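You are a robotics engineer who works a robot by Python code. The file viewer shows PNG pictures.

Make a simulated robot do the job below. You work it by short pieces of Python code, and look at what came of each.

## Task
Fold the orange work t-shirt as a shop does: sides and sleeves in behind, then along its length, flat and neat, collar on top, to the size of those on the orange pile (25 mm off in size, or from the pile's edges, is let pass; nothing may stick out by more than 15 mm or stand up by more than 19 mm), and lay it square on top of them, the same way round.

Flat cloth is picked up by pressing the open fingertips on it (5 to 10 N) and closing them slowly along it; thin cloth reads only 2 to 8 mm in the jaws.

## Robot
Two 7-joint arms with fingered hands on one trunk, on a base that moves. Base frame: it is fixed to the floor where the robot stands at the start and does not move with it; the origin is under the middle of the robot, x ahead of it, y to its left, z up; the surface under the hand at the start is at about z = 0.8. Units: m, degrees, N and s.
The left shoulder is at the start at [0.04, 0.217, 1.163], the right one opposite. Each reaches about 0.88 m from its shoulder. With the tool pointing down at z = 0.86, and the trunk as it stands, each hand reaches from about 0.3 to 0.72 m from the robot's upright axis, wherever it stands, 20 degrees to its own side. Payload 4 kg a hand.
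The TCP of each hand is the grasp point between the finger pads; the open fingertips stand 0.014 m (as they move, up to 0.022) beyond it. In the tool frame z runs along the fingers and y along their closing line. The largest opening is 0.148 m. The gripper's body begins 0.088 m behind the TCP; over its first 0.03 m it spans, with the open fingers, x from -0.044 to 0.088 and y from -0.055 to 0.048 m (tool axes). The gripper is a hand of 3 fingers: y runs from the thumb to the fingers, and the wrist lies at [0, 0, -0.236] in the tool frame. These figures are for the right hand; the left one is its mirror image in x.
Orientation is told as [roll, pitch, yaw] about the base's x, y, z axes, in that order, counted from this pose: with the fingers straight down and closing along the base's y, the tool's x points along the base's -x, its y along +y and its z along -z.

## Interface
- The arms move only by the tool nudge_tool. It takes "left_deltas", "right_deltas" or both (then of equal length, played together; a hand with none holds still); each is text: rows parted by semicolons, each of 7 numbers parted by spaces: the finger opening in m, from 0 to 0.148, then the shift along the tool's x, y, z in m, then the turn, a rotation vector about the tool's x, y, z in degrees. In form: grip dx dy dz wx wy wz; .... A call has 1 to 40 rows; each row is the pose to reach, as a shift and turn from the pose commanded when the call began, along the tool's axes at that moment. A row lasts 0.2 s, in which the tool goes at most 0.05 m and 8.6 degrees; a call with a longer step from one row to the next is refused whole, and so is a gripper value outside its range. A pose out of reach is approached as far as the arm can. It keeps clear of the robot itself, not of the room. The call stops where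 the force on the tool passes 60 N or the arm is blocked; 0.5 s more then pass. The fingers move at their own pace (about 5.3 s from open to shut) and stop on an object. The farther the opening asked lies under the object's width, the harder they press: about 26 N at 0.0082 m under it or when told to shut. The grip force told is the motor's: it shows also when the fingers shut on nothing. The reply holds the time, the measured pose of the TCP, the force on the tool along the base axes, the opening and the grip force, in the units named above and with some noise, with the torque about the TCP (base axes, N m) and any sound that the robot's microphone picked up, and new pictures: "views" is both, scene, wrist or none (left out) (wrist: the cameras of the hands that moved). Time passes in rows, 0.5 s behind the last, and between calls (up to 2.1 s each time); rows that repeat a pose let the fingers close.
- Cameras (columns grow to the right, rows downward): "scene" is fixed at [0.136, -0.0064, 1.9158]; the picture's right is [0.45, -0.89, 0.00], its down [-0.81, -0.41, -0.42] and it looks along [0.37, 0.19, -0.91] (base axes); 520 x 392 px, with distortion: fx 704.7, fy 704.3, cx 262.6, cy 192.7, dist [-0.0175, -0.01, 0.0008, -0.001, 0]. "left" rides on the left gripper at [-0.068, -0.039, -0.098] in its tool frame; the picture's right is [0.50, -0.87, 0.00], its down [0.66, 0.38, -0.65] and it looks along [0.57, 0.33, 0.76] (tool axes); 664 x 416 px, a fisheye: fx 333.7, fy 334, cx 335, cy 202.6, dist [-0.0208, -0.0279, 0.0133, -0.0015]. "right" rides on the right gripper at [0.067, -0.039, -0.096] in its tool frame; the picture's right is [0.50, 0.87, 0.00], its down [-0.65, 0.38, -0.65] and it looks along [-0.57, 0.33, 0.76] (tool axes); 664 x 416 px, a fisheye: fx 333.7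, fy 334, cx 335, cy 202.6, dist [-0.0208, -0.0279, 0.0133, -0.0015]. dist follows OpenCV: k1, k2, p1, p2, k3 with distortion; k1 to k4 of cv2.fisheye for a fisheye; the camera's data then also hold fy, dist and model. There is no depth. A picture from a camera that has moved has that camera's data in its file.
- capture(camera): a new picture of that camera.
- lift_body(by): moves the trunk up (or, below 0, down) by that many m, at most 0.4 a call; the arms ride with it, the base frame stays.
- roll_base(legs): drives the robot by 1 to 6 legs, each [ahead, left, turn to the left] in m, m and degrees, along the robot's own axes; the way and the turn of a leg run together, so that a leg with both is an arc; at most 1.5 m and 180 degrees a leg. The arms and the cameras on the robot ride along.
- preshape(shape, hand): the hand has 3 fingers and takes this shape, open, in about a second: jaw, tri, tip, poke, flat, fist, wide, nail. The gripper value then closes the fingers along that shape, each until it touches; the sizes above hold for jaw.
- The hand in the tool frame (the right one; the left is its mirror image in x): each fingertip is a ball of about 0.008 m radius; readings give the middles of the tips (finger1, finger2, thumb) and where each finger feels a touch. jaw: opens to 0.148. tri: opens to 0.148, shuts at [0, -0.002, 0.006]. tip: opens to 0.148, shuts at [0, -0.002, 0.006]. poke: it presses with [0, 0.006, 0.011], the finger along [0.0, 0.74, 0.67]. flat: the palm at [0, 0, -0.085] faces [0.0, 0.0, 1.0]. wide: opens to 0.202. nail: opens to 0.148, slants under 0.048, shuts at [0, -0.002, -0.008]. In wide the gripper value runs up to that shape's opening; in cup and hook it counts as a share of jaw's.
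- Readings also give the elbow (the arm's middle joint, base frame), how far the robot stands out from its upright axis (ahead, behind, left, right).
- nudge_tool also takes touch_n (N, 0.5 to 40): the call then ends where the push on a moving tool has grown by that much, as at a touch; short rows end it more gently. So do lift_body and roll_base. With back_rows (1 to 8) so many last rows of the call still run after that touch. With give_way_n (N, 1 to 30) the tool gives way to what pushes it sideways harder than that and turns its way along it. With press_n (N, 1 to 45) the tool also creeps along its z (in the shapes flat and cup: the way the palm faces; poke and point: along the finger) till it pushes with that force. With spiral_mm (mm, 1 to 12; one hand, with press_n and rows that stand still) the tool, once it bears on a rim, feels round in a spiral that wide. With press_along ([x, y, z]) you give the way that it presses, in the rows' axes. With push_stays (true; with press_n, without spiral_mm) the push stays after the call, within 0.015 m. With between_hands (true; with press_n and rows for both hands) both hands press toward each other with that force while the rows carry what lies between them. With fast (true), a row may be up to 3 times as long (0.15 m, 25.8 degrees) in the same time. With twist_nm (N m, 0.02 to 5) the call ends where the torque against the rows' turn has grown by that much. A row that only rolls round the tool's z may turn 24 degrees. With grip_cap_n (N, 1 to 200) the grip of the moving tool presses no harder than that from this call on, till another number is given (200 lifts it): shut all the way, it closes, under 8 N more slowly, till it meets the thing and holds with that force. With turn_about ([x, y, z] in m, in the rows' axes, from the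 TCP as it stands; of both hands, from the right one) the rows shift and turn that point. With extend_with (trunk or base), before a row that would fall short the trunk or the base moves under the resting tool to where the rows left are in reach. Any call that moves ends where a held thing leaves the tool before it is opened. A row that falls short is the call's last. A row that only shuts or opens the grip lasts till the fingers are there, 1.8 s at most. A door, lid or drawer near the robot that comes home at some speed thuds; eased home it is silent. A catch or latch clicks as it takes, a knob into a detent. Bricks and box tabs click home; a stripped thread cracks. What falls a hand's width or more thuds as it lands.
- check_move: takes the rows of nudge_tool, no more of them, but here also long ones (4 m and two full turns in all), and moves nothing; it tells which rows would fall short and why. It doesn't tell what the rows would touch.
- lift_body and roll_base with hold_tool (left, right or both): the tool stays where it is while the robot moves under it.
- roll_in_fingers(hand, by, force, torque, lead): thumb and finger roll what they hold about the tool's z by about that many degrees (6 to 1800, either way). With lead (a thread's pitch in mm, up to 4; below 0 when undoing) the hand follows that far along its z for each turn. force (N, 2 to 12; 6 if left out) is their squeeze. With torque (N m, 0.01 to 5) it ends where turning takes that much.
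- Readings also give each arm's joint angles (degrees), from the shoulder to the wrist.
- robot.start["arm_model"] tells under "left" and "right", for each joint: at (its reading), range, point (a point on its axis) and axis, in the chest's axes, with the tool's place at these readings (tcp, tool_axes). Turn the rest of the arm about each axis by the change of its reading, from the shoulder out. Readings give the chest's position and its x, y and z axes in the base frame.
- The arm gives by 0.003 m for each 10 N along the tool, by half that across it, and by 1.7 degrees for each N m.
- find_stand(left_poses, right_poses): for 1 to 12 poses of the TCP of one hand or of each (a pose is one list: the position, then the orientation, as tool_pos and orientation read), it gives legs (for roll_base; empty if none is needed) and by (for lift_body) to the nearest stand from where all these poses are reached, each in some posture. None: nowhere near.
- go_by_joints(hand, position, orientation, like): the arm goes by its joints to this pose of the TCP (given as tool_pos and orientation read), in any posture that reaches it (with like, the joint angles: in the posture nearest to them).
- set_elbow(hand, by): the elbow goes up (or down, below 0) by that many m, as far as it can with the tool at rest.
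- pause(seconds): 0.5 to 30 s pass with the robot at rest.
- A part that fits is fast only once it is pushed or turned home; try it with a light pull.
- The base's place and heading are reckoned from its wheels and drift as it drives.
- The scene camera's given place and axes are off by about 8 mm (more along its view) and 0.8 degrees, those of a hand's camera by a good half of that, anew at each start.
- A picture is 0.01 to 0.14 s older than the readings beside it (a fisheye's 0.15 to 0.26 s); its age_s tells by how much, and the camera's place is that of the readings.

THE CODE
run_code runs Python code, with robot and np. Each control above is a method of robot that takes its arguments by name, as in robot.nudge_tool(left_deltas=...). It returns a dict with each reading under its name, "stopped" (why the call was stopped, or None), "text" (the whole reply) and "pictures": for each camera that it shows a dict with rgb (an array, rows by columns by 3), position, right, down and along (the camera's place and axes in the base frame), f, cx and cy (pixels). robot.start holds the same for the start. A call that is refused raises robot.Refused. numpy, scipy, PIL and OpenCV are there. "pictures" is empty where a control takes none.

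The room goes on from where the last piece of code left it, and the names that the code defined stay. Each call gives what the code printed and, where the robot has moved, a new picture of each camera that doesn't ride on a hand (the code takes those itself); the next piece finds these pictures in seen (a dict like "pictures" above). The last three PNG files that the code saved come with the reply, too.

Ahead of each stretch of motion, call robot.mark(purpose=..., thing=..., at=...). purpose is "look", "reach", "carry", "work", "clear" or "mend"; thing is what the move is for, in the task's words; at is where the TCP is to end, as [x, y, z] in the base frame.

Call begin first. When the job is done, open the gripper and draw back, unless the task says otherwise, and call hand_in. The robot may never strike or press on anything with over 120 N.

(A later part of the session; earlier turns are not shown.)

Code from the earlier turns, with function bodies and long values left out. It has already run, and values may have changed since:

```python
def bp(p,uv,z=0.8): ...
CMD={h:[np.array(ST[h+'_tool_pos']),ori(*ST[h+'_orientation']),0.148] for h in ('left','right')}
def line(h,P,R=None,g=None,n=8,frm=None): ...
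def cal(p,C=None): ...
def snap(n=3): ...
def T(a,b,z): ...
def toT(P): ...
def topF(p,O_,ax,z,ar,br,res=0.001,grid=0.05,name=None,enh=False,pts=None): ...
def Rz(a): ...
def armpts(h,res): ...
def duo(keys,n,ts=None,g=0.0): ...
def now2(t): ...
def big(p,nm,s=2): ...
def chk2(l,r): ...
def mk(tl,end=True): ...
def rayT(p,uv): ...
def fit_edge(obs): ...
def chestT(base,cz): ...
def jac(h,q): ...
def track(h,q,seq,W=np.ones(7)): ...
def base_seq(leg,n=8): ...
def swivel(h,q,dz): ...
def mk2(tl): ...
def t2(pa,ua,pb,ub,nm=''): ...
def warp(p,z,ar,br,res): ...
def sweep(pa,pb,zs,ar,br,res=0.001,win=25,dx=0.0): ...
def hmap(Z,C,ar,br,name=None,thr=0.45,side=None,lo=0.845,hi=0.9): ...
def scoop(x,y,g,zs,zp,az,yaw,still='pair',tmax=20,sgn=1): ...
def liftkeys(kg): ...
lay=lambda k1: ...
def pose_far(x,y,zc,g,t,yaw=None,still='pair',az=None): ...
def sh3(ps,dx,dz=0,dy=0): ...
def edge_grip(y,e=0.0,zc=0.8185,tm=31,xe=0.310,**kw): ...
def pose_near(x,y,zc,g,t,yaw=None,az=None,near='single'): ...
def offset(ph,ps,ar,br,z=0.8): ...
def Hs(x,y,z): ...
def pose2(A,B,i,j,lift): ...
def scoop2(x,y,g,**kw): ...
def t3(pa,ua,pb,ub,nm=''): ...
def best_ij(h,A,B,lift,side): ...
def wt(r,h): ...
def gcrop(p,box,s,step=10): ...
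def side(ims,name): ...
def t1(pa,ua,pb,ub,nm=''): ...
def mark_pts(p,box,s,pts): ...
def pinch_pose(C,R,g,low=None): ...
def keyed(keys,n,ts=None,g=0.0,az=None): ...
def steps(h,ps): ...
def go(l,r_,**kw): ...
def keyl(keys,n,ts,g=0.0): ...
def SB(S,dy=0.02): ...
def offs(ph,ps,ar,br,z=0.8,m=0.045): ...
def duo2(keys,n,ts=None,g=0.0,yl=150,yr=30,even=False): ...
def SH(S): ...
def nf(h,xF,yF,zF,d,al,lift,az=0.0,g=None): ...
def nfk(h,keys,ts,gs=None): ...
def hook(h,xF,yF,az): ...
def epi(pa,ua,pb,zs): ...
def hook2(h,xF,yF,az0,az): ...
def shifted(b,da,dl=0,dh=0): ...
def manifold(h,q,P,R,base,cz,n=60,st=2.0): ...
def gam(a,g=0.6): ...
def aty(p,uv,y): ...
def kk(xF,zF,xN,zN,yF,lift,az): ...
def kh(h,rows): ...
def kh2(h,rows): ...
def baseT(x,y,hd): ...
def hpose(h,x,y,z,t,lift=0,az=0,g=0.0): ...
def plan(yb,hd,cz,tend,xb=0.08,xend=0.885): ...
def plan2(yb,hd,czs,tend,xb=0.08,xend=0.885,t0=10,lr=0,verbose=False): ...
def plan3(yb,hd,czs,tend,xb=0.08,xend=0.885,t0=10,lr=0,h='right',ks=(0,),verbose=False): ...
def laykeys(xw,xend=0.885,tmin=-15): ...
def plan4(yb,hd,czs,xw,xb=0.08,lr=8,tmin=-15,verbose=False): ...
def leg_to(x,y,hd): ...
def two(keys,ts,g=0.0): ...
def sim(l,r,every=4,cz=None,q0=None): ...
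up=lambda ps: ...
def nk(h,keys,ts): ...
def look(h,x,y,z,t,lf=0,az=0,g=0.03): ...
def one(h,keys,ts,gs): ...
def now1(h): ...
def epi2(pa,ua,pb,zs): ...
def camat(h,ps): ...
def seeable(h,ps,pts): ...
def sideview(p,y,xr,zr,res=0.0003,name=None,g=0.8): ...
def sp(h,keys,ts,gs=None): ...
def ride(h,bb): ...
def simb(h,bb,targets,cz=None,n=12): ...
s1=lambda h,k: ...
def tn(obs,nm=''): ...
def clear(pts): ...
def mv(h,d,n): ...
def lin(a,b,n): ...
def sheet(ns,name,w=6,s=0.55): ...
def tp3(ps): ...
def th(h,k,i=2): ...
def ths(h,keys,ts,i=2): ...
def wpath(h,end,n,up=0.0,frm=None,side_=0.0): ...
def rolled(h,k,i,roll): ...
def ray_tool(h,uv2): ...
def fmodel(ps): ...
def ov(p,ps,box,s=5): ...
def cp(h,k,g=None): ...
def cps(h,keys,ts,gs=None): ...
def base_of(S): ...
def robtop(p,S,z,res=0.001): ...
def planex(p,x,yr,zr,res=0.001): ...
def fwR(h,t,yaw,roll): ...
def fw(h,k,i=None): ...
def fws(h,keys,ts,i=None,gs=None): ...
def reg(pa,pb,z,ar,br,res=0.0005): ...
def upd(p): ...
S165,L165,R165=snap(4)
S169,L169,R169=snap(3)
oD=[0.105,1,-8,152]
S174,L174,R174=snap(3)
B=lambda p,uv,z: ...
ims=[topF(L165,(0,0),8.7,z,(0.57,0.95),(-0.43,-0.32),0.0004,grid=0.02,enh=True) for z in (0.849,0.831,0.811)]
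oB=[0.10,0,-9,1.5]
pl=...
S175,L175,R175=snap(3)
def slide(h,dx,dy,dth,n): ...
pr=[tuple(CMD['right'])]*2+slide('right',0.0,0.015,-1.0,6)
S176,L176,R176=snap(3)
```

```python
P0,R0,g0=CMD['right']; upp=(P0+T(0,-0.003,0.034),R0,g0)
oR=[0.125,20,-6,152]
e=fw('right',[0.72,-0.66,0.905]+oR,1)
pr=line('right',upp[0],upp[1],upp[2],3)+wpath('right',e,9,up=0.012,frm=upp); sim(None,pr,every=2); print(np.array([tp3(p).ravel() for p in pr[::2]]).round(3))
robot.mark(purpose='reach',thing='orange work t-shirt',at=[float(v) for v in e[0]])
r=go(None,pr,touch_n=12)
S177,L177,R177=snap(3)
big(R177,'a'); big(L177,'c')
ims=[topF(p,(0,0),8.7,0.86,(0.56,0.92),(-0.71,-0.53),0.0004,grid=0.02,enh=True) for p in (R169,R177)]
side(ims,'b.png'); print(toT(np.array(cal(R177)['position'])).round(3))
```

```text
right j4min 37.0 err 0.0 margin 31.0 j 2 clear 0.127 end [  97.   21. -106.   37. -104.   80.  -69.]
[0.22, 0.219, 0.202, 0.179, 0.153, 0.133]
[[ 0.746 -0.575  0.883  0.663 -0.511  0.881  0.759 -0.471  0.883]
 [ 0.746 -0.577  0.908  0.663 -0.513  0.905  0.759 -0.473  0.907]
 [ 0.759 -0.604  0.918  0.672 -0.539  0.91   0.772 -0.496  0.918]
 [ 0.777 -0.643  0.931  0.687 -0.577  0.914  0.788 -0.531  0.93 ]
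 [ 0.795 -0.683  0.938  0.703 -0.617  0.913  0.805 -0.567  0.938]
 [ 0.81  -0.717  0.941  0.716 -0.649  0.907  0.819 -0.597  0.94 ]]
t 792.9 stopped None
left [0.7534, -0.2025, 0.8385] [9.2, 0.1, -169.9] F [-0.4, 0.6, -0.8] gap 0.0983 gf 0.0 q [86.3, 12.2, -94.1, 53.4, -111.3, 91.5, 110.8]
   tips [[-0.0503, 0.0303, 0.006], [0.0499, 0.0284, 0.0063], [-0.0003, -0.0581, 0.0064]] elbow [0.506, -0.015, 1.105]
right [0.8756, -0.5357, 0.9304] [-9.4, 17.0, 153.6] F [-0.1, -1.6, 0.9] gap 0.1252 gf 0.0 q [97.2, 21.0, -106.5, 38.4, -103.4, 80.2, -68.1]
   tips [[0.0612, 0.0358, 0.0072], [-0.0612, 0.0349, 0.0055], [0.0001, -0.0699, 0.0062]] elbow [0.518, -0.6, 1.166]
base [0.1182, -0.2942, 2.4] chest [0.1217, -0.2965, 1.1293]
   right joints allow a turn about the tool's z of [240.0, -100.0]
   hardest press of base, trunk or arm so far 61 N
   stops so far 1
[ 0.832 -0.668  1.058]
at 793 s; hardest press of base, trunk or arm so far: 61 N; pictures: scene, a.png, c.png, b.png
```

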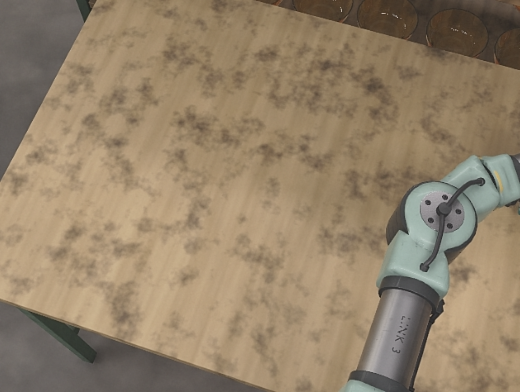

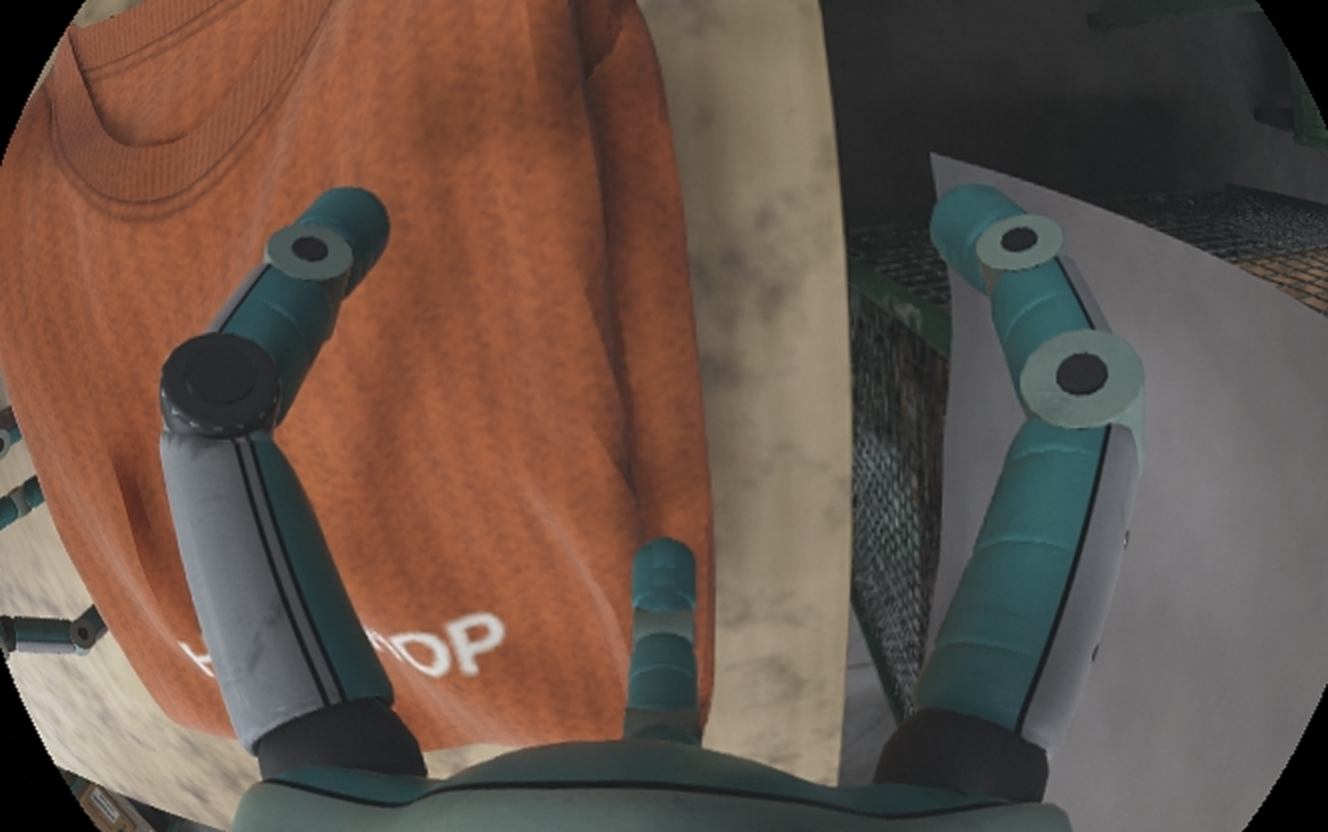

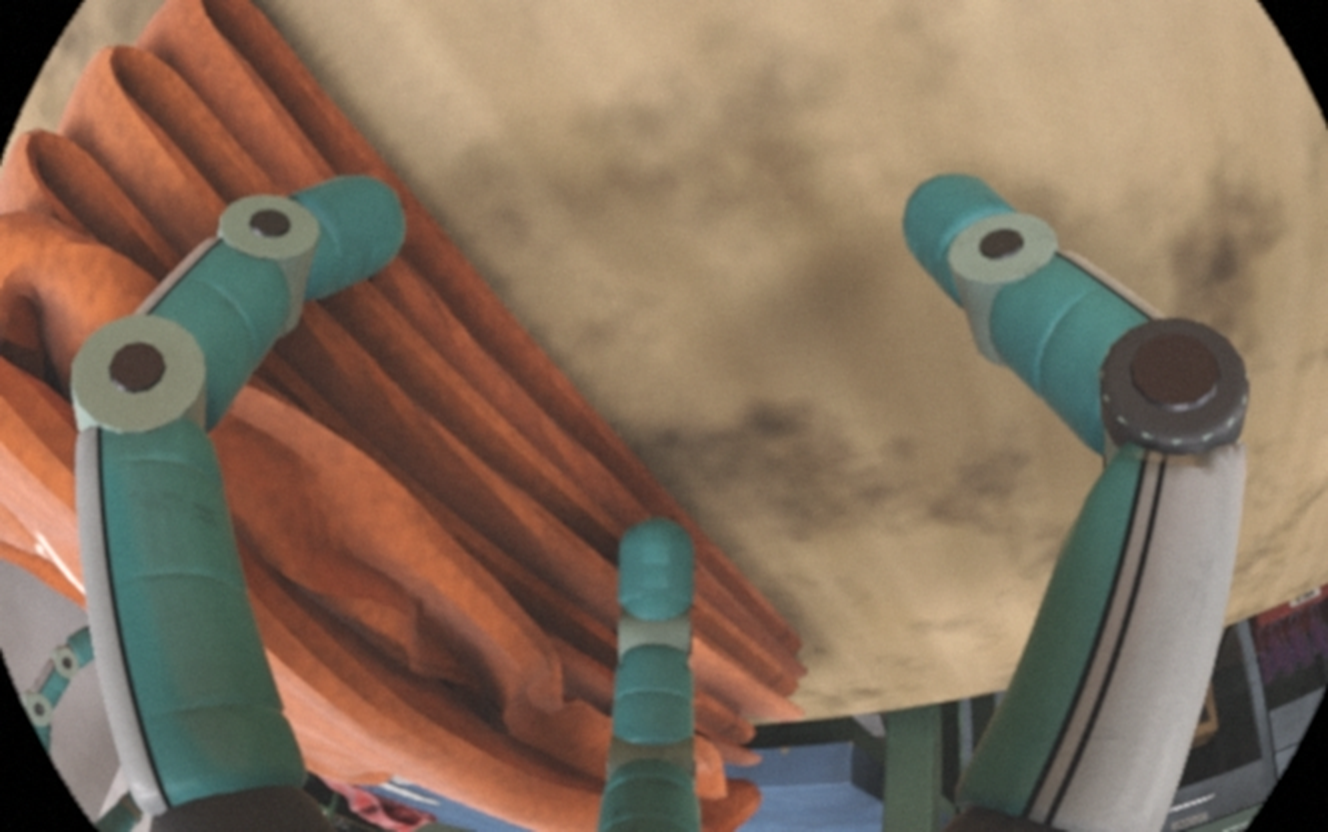

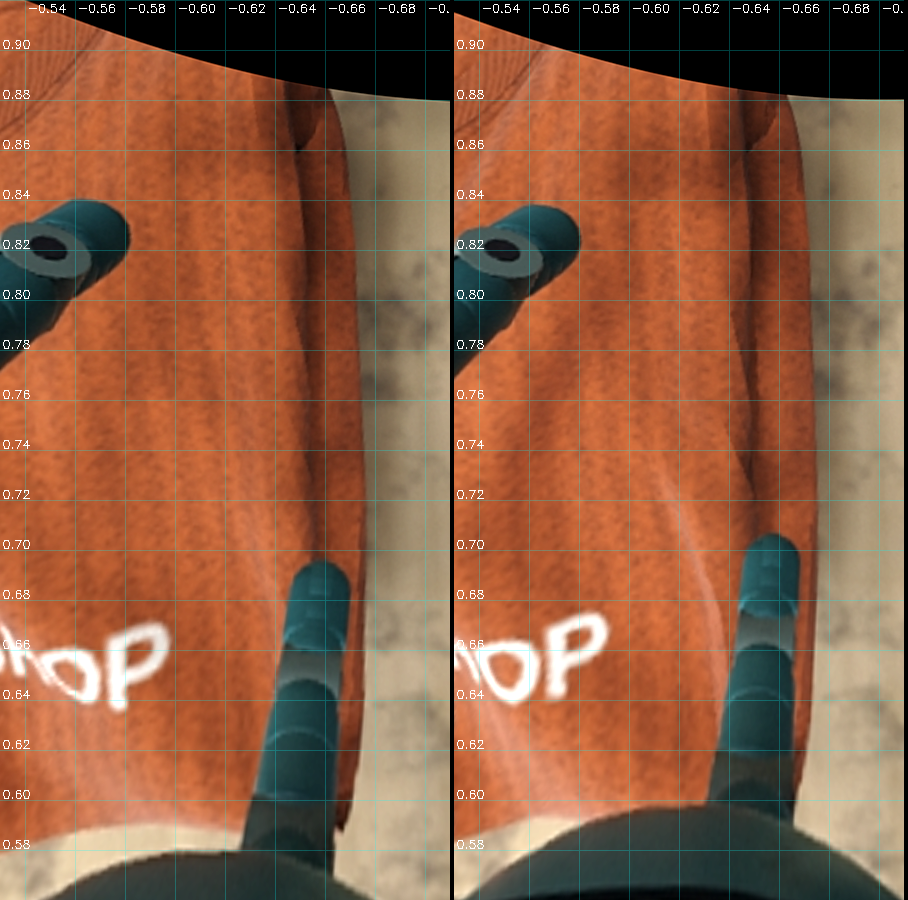

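```python
oR2=[0.125,21,-4,152]
pr=fws('right',[[0.72,-0.66,0.905]+oR,[0.724,-0.665,0.88]+oR,[0.725,-0.664,0.866]+oR,[0.725,-0.654,0.8645]+oR,[0.725,-0.642,0.866]+oR2,[0.725,-0.630,0.868]+oR2],[0,4,7,10,13,16],1); sim(None,pr,every=3)
robot.mark(purpose='work',thing='orange work t-shirt',at=[float(v) for v in pr[-1][0]])
r=go(None,pr,touch_n=6)
print(tp3(CMD['right']).round(3))
S178,L178,R178=snap(3)
big(R178,'a'); big(L178,'c')
ims=[topF(p,(0,0),8.7,0.86,(0.56,0.92),(-0.71,-0.53),0.0004,grid=0.02,enh=True) for p in (R177,R178)]
side(ims,'b.png'); print(toT(np.array(cal(R178)['position'])).round(3))
```

```text
right j4min 33.0 err 0.0 margin 31.0 j 4 clear 0.128 end [  94.   20. -106.   41. -105.   75.  -63.]
[0.128, 0.13, 0.132, 0.136, 0.135, 0.141]
t 796.7 stopped None
left [0.7533, -0.2027, 0.8387] [9.2, 0.1, -169.9] F [-0.1, 1.1, -0.8] gap 0.098 gf 0.0 q [86.3, 12.2, -94.1, 53.3, -111.2, 91.5, 110.7]
   tips [[-0.0506, 0.0287, 0.0056], [0.0499, 0.0284, 0.0063], [-0.0003, -0.0581, 0.0064]] elbow [0.506, -0.015, 1.105]
right [0.8746, -0.5066, 0.8991] [-10.2, 18.3, 155.1] F [-0.6, -5.4, 2.0] gap 0.1252 gf 0.0 q [94.5, 20.7, -106.1, 43.5, -105.0, 74.6, -61.6]
   tips [[0.0608, 0.0362, 0.0059], [-0.0594, 0.0356, 0.0064], [-0.0005, -0.0703, 0.0055]] elbow [0.52, -0.598, 1.15]
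base [0.1182, -0.2942, 2.4] chest [0.1215, -0.2968, 1.1293]
   right joints allow a turn about the tool's z of [240.0, -110.0]
   hardest press of base, trunk or arm so far 61 N
   stops so far 1
[[ 0.822 -0.694  0.907]
 [ 0.725 -0.63   0.868]
 [ 0.826 -0.572  0.905]]
[ 0.833 -0.638  1.028]
at 797 s; hardest press of base, trunk or arm so far: 61 N; pictures: scene, a.png, c.png, b.png
```

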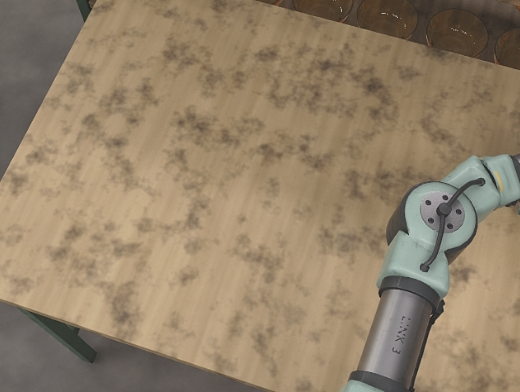

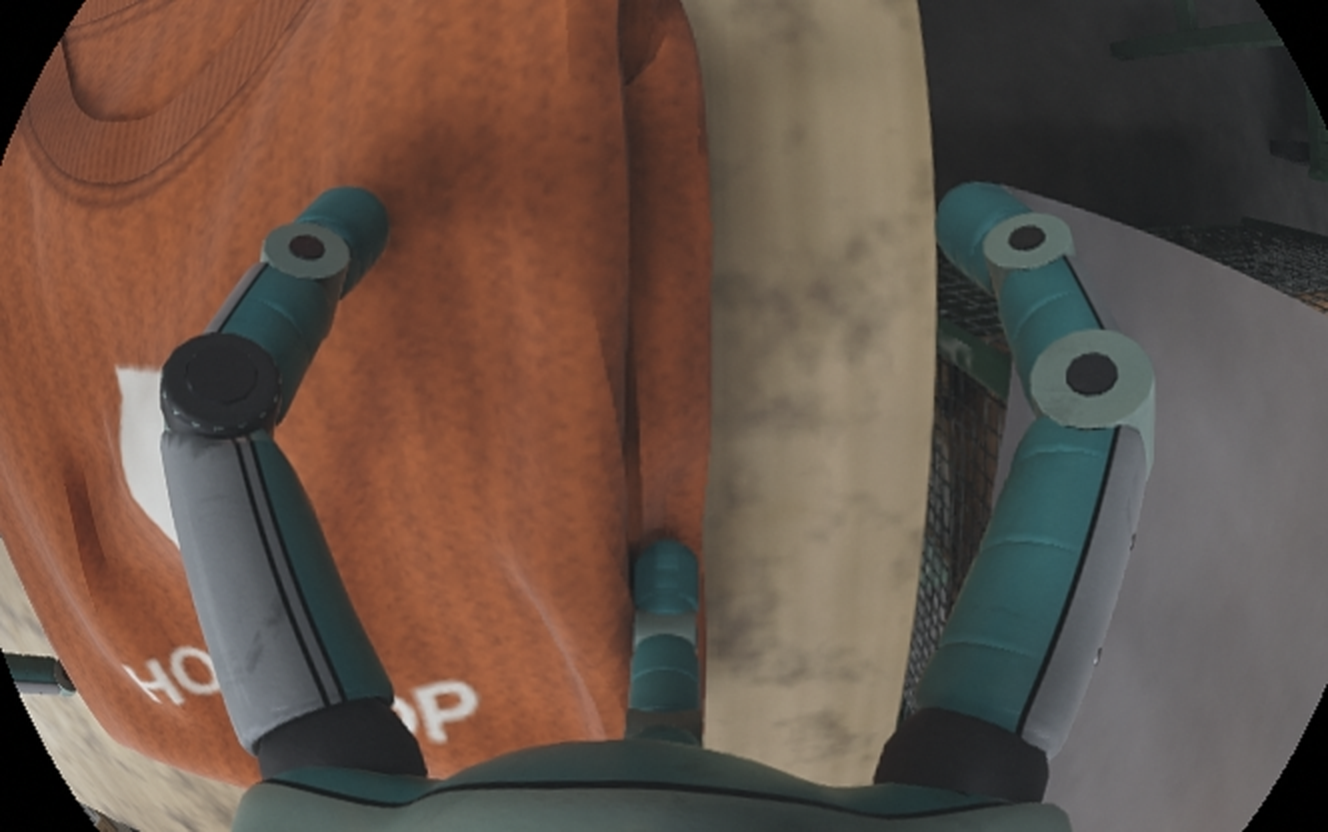

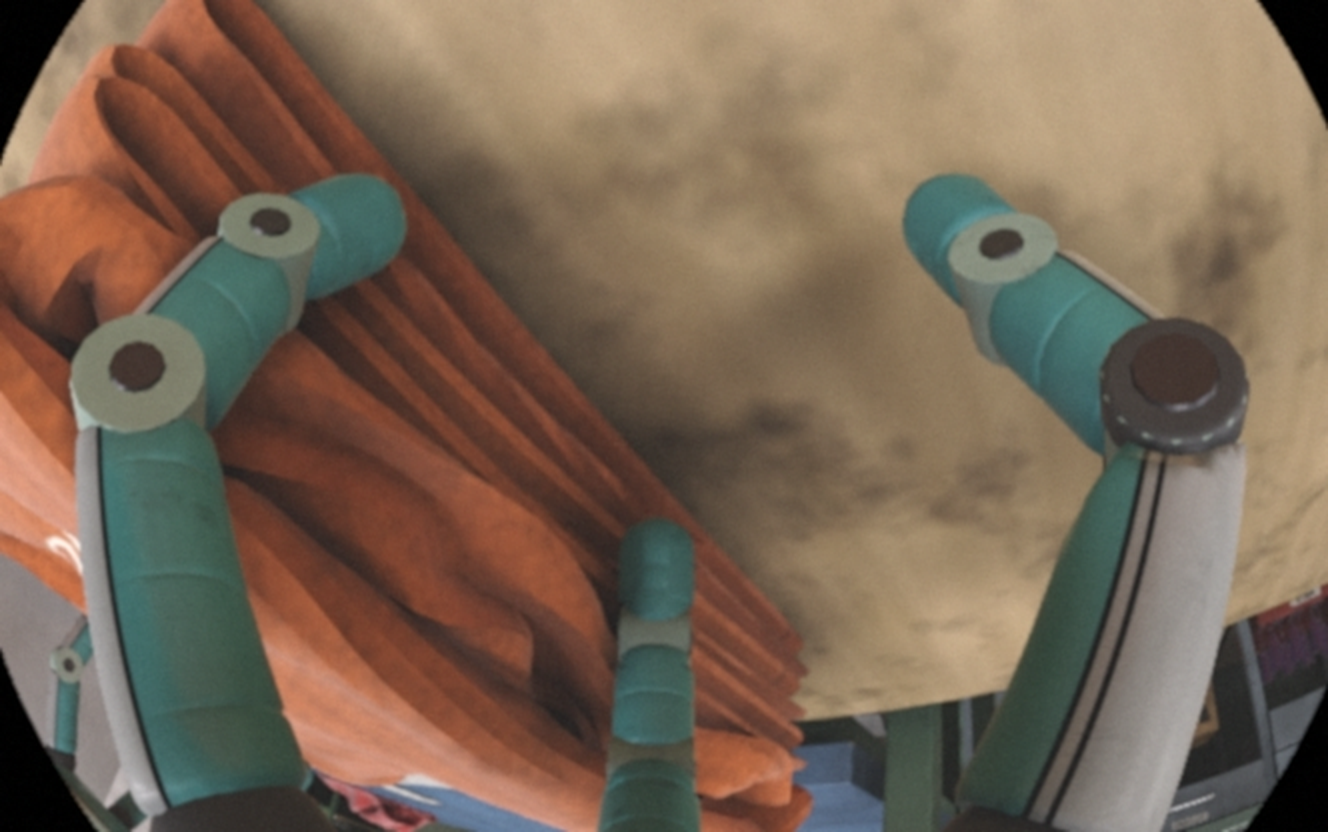

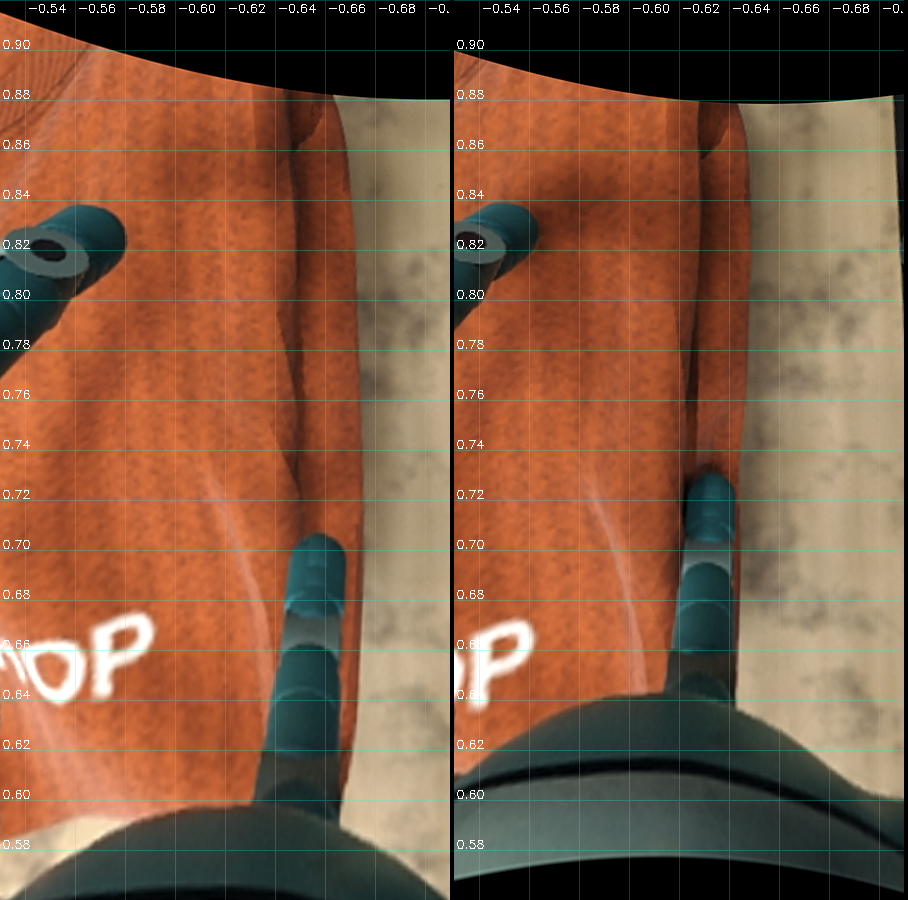

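```python
pr=fws('right',[[0.725,-0.630,0.868]+oR2,[0.725,-0.620,0.869]+oR2,[0.725,-0.608,0.8705]+oR2],[0,3,7],1); sim(None,pr,every=3)
robot.mark(purpose='work',thing='orange work t-shirt',at=[float(v) for v in pr[-1][0]])
r=go(None,pr,touch_n=7)
print(tp3(CMD['right']).round(3))
S179,L179,R179=snap(3)
big(R179,'a'); big(L179,'c')
ims=[topF(p,(0,0),8.7,0.86,(0.56,0.92),(-0.68,-0.50),0.0004,grid=0.02,enh=True) for p in (R178,R179)]
side(ims,'b.png'); print(toT(np.array(cal(R179)['position'])).round(3))
```

```text
right j4min 42.0 err 0.0 margin 40.0 j 4 clear 0.143 end [  94.   19. -106.   43. -105.   75.  -60.]
[0.143, 0.149, 0.154]
t 798.9 stopped None
left [0.7533, -0.2023, 0.8385] [9.2, 0.1, -170.0] F [-0.8, 1.2, -0.8] gap 0.0986 gf 0.1 q [86.3, 12.2, -94.1, 53.4, -111.3, 91.5, 110.7]
   tips [[-0.0501, 0.0293, 0.0056], [0.0499, 0.0284, 0.0063], [-0.0003, -0.0581, 0.0064]] elbow [0.506, -0.015, 1.105]
right [0.8717, -0.4832, 0.9016] [-10.4, 18.3, 154.8] F [0.2, -2.7, 1.1] gap 0.1254 gf 0.0 q [95.1, 19.4, -106.4, 45.4, -105.8, 74.8, -57.9]
   tips [[0.0608, 0.0362, 0.0059], [-0.0633, 0.0347, 0.0059], [0.0002, -0.0705, 0.0061]] elbow [0.521, -0.59, 1.153]
base [0.1182, -0.2942, 2.4] chest [0.1217, -0.2963, 1.1293]
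   left_touch [[-0.0547, 0.04, -0.0052], None, None]
   right joints allow a turn about the tool's z of [240.0, -110.0]
   hardest press of base, trunk or arm so far 61 N
   stops so far 1
[[ 0.822 -0.672  0.909]
 [ 0.725 -0.608  0.87 ]
 [ 0.826 -0.55   0.908]]
[ 0.833 -0.615  1.03 ]
at 799 s; hardest press of base, trunk or arm so far: 61 N; pictures: scene, a.png, c.png, b.png
```

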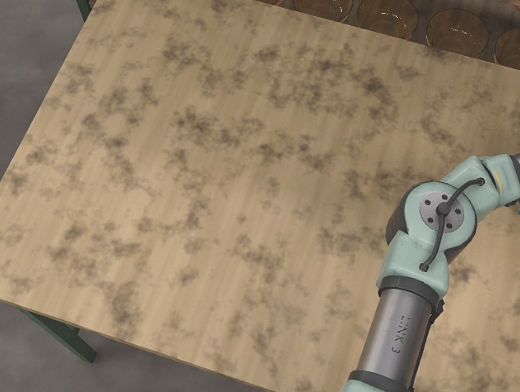

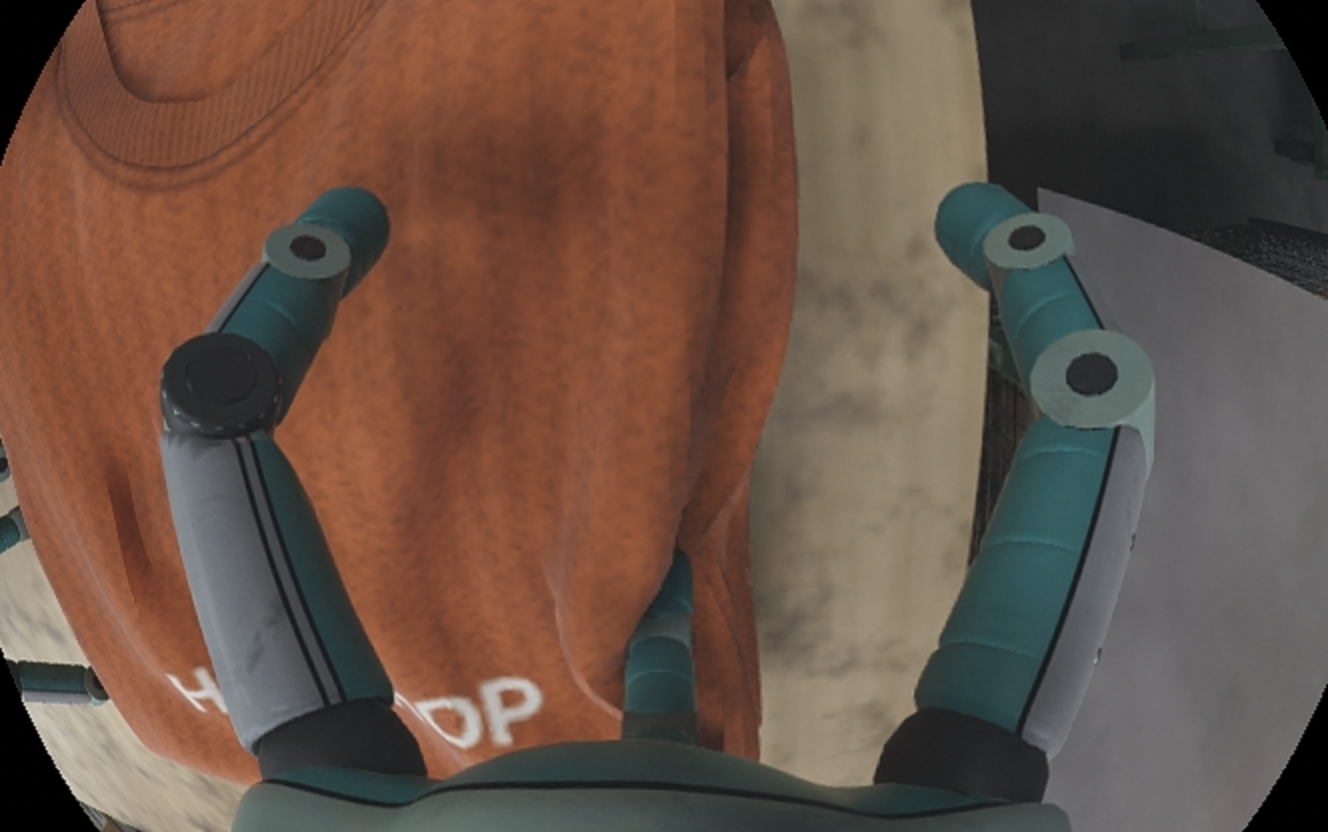

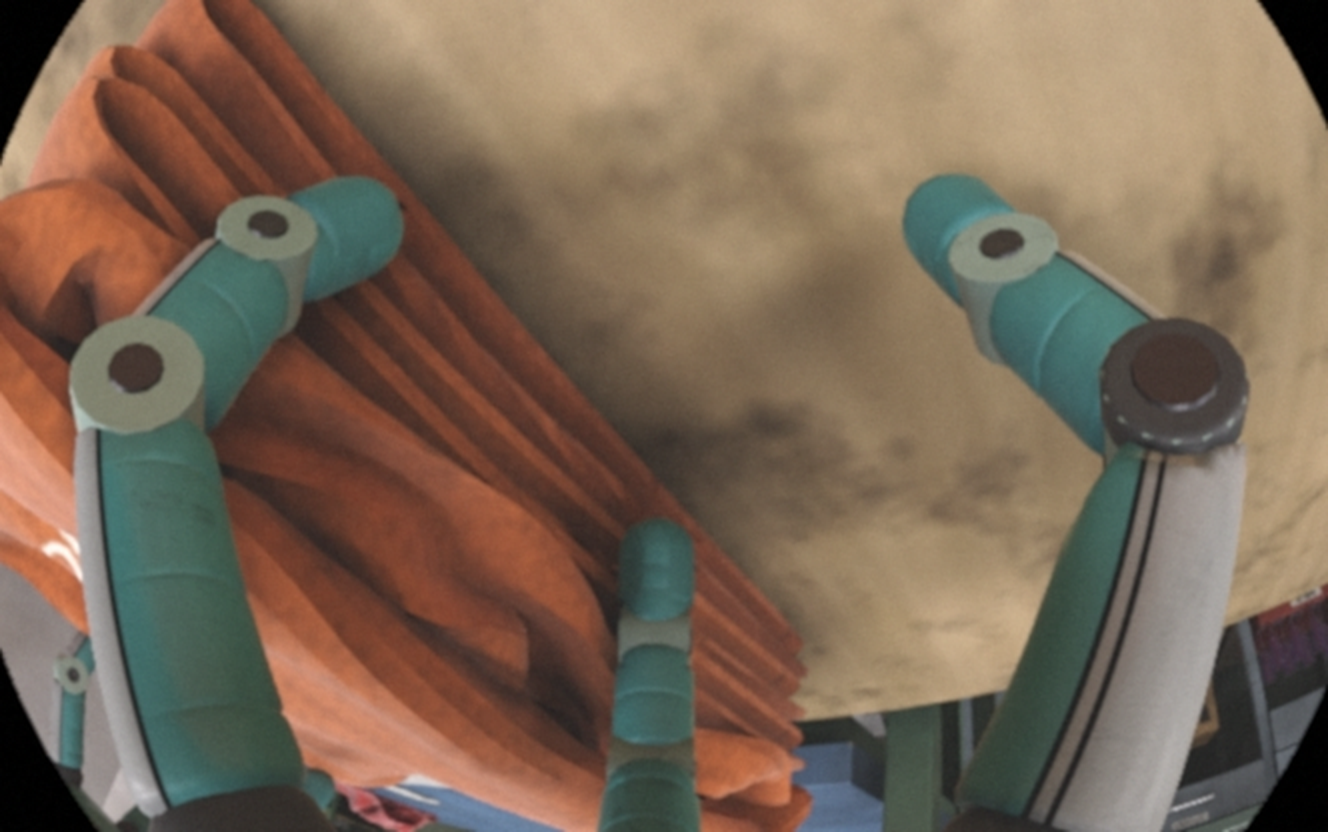

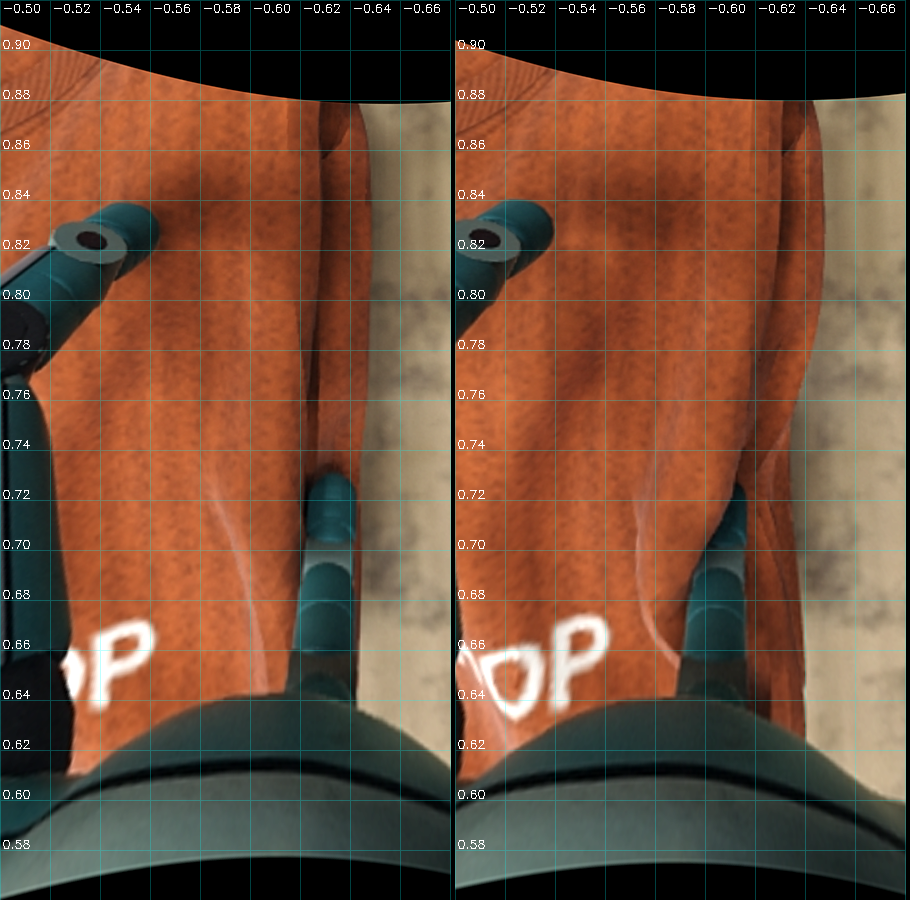

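```python
for tl,yw in ((36,-2),(40,4),(44,8)):
    oR3=[0.125,tl,yw,152]
    pr=fws('right',[[0.725,-0.608,0.8705]+oR2,[0.724,-0.614,0.878]+oR2,[0.73,-0.636,0.884,0.125,23,-3,152],[0.775,-0.646,0.887,0.125,(23+tl)/2,(yw-3)/2,152],[0.817,-0.643,0.882]+oR3,[0.82,-0.639,0.866]+oR3,[0.82,-0.626,0.867]+oR3,[0.82,-0.608,0.87]+oR3],[0,2,5,9,13,16,19,23],1); sim(None,pr,every=3); print(steps('right',pr))
```

```text
right j4min -55138.0 err 1.3017 margin -135867.0 j 3 clear 0.128 end [  35602.    3090. -136014.  -55138.    1232.   36711.   94926.]
[0.151, 0.139, 0.138, 0.165, 0.175, 0.18, 0.287, 0.287]
(np.float64(0.013), np.float64(2.14))
right j4min 24.0 err 0.0 margin 22.0 j 4 clear 0.132 end [  89.   14.  -98.   30. -103.   53.  -68.]
[0.151, 0.139, 0.133, 0.139, 0.148, 0.158, 0.161, 0.166]
(np.float64(0.0126), np.float64(3.02))
right j4min 37.0 err 0.0 margin 35.0 j 4 clear 0.119 end [  88.   20.  -97.   41. -105.   48.  -64.]
[0.151, 0.139, 0.129, 0.123, 0.12, 0.127, 0.133, 0.139]
(np.float64(0.0122), np.float64(3.89))
at 799 s; hardest press of base, trunk or arm so far: 61 N; pictures: none, as the robot has not moved
```

```python
tl,yw=42,4
oR3=[0.125,tl,yw,152]
pr=fws('right',[[0.725,-0.608,0.8705]+oR2,[0.724,-0.614,0.878]+oR2,[0.73,-0.636,0.884,0.125,23,-3,152],[0.775,-0.646,0.887,0.125,(23+tl)/2,(yw-3)/2,152],[0.817,-0.644,0.882]+oR3,[0.82,-0.640,0.866]+oR3,[0.82,-0.626,0.866]+oR3,[0.82,-0.610,0.869]+oR3],[0,2,5,9,13,16,19,23],1); sim(None,pr,every=3)
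robot.mark(purpose='work',thing='orange work t-shirt',at=[float(v) for v in pr[-1][0]])
r=go(None,pr,touch_n=7)
print(tp3(CMD['right']).round(3))
S180,L180,R180=snap(3)
big(R180,'a'); big(L180,'c')
ims=[topF(p,(0,0),8.7,0.86,(0.60,0.98),(-0.68,-0.48),0.0004,grid=0.02,enh=True) for p in (R179,R180)]
side(ims,'b.png'); print(toT(np.array(cal(R180)['position'])).round(3))
```

```text
right j4min 33.0 err 0.0 margin 31.0 j 4 clear 0.131 end [  89.   18.  -98.   37. -106.   50.  -62.]
[0.151, 0.139, 0.131, 0.131, 0.133, 0.141, 0.147, 0.153]
t 806.1 stopped None
left [0.7533, -0.2013, 0.8386] [9.3, 0.2, -169.7] F [-1.6, 2.7, -0.9] gap 0.0994 gf 0.1 q [86.3, 12.3, -94.0, 53.5, -111.3, 91.5, 110.9]
   tips [[-0.0501, 0.0293, 0.0056], [0.0496, 0.0277, 0.0056], [-0.0003, -0.0581, 0.0064]] elbow [0.506, -0.014, 1.105]
right [0.9501, -0.4654, 0.9212] [-22.8, 36.4, 157.3] F [0.1, -2.8, 2.0] gap 0.1246 gf 0.0 q [89.9, 18.3, -98.7, 39.5, -107.1, 50.1, -59.7]
   tips [[0.0608, 0.0362, 0.0059], [-0.0633, 0.0315, 0.0059], [0.0002, -0.0705, 0.0061]] elbow [0.524, -0.5821, 1.125]
base [0.1182, -0.2941, 2.4] chest [0.1216, -0.296, 1.1293]
   left_touch [[-0.0551, 0.0409, -0.0061], [0.0539, 0.0378, -0.0031], None]
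   right joints allow a turn about the tool's z of [240.0, -110.0]
   hardest press of base, trunk or arm so far 61 N
   stops so far 1
[[ 0.904 -0.662  0.941]
 [ 0.82  -0.61   0.869]
 [ 0.892 -0.54   0.938]]
[ 0.865 -0.606  1.057]
at 806 s; hardest press of base, trunk or arm so far: 61 N; pictures: scene, a.png, c.png, b.png
```

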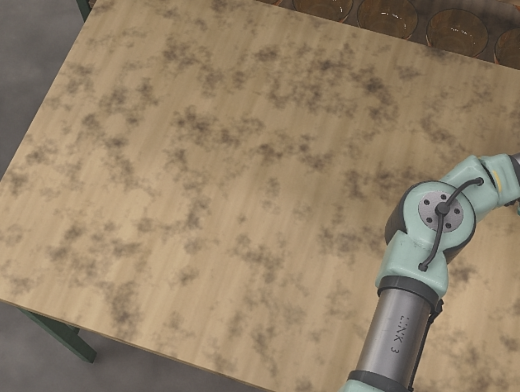

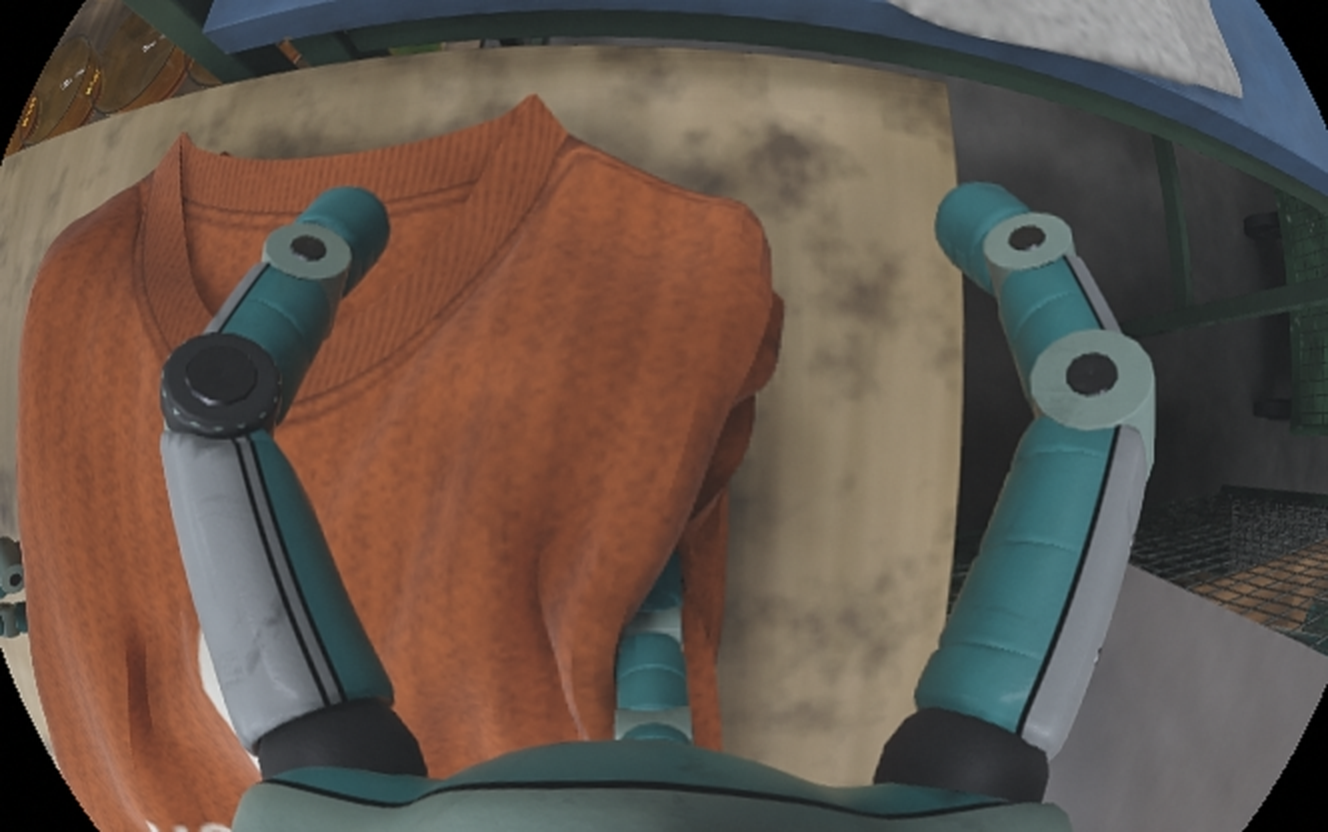

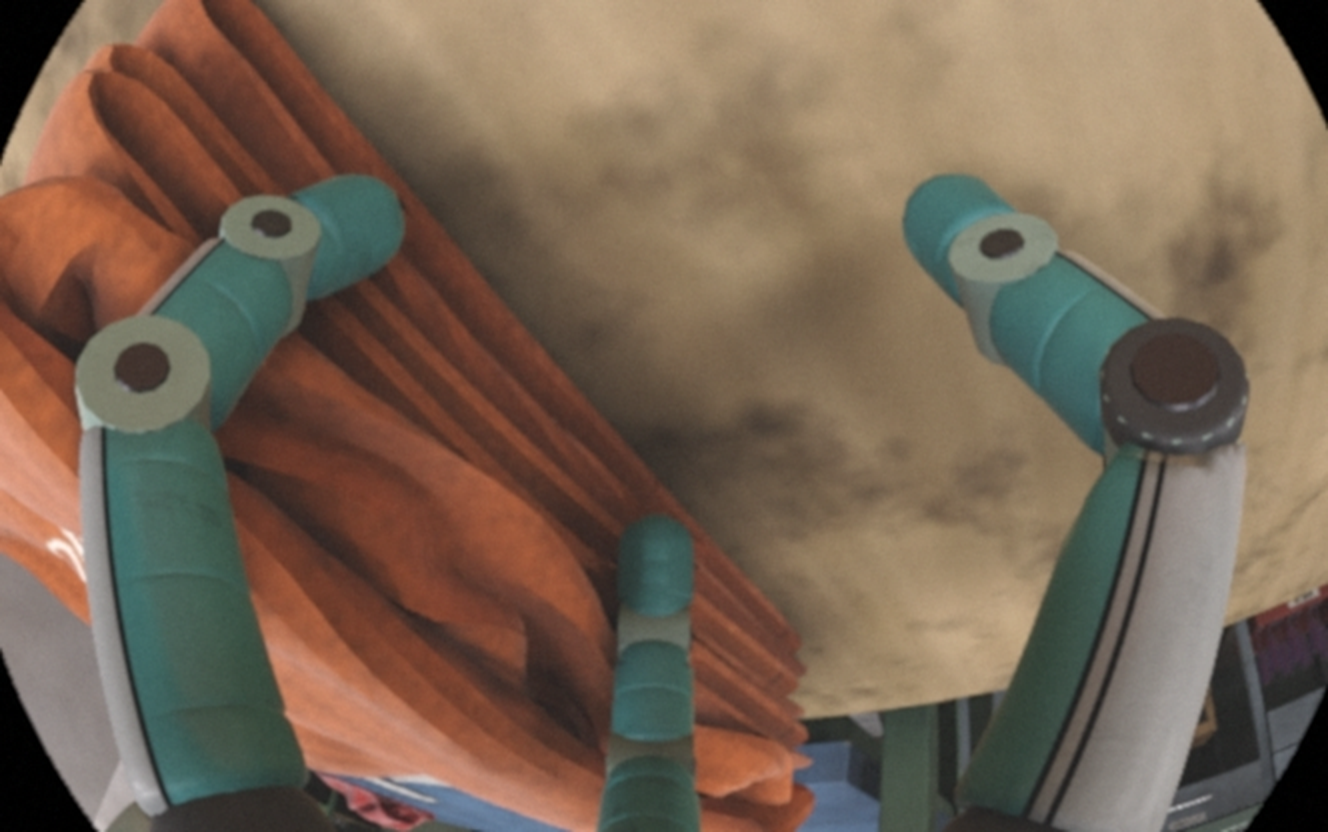

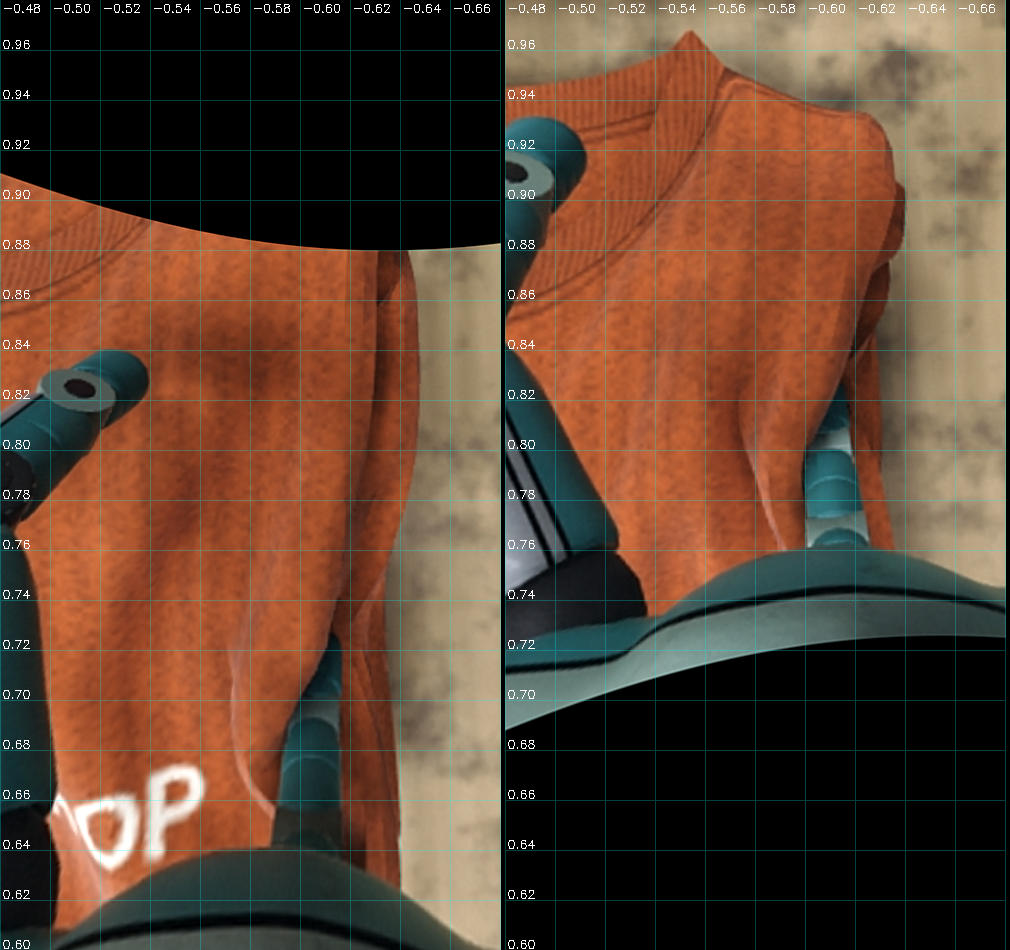

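```python
pr=fws('right',[[0.82,-0.610,0.869]+oR3,[0.818,-0.617,0.877]+oR3,[0.812,-0.642,0.883]+oR3,[0.785,-0.645,0.915,0.125,36,1,152],[0.725,-0.615,0.945,0.125,27,-3,152]],[0,2,5,9,14],1)
pl=sp('left',[[0.715,-0.344,0.837]+oB,[0.715,-0.344,0.837]+oB,[0.715,-0.328,0.842]+oB,[0.705,-0.325,0.90,0.10,0,-9,1.5],[0.685,-0.36,0.95,0.10,0,-10,1.5]],[0,3,5,9,14])
sim(pl,pr,every=3)
print(seeable('left',pl[-1],[(0.6,-0.36,0.86),(0.75,-0.36,0.86),(0.92,-0.36,0.86)]))
robot.mark(purpose='clear',thing='orange work t-shirt',at=[float(v) for v in pr[-1][0]])
r=go(pl,pr)
S181,L181,R181=snap(3)
big(R181,'a'); big(L181,'c')
ims=[topF(L181,(0,0),8.7,0.86,(0.56,0.98),(-0.46,-0.30),0.0004,grid=0.02,enh=True),topF(R181,(0,0),8.7,0.865,(0.56,0.98),(-0.68,-0.32),0.0004,grid=0.02,enh=True)]
side(ims,'b.png'); print(toT(np.array(cal(R181)['position'])).round(3),toT(np.array(cal(L181)['position'])).round(3))
```

```text
left j4min 51.0 err 0.0 margin 34.0 j 2 clear 0.522 end [  96.   14.  -93.   63. -109.  101.  115.]
right j4min 38.0 err 0.0 margin 36.0 j 4 clear 0.122 end [ 102.   24. -107.   55. -108.   75.  -54.]
[0.152, 0.134, 0.125, 0.126, 0.125]
([[229.0, -18.0], [357.0, 175.0], [428.0, 292.0]], [0.621, -0.277, 1.031], 'lowest tip', np.float64(0.927))
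t 810.4 stopped None
left [0.726, -0.2232, 0.9512] [9.8, -0.1, -169.8] F [0.0, 0.3, -1.2] gap 0.0991 gf 0.0 q [97.2, 14.5, -92.9, 63.9, -109.1, 100.8, 115.8]
   tips [[-0.0501, 0.0293, 0.0056], [0.0497, 0.0295, 0.0053], [-0.0003, -0.0581, 0.0064]] elbow [0.501, -0.001, 1.174]
right [0.8691, -0.4881, 0.9825] [-13.8, 23.6, 154.6] F [-0.5, -2.4, 0.3] gap 0.1257 gf 0.0 q [103.2, 25.0, -106.5, 57.2, -108.4, 74.6, -52.3]
   tips [[0.0608, 0.0362, 0.0059], [-0.0601, 0.0351, 0.0054], [-0.0003, -0.0703, 0.0071]] elbow [0.506, -0.624, 1.2]
base [0.1182, -0.2942, 2.4] chest [0.1217, -0.2963, 1.1293]
   left joints allow a turn about the tool's z of [280.0, -60.0]
   right joints allow a turn about the tool's z of [240.0, -120.0]
   hardest press of base, trunk or arm so far 61 N
   stops so far 1
[ 0.816 -0.618  1.115] [ 0.621 -0.277  1.031]
at 810 s; hardest press of base, trunk or arm so far: 61 N; pictures: scene, a.png, c.png, b.png
```

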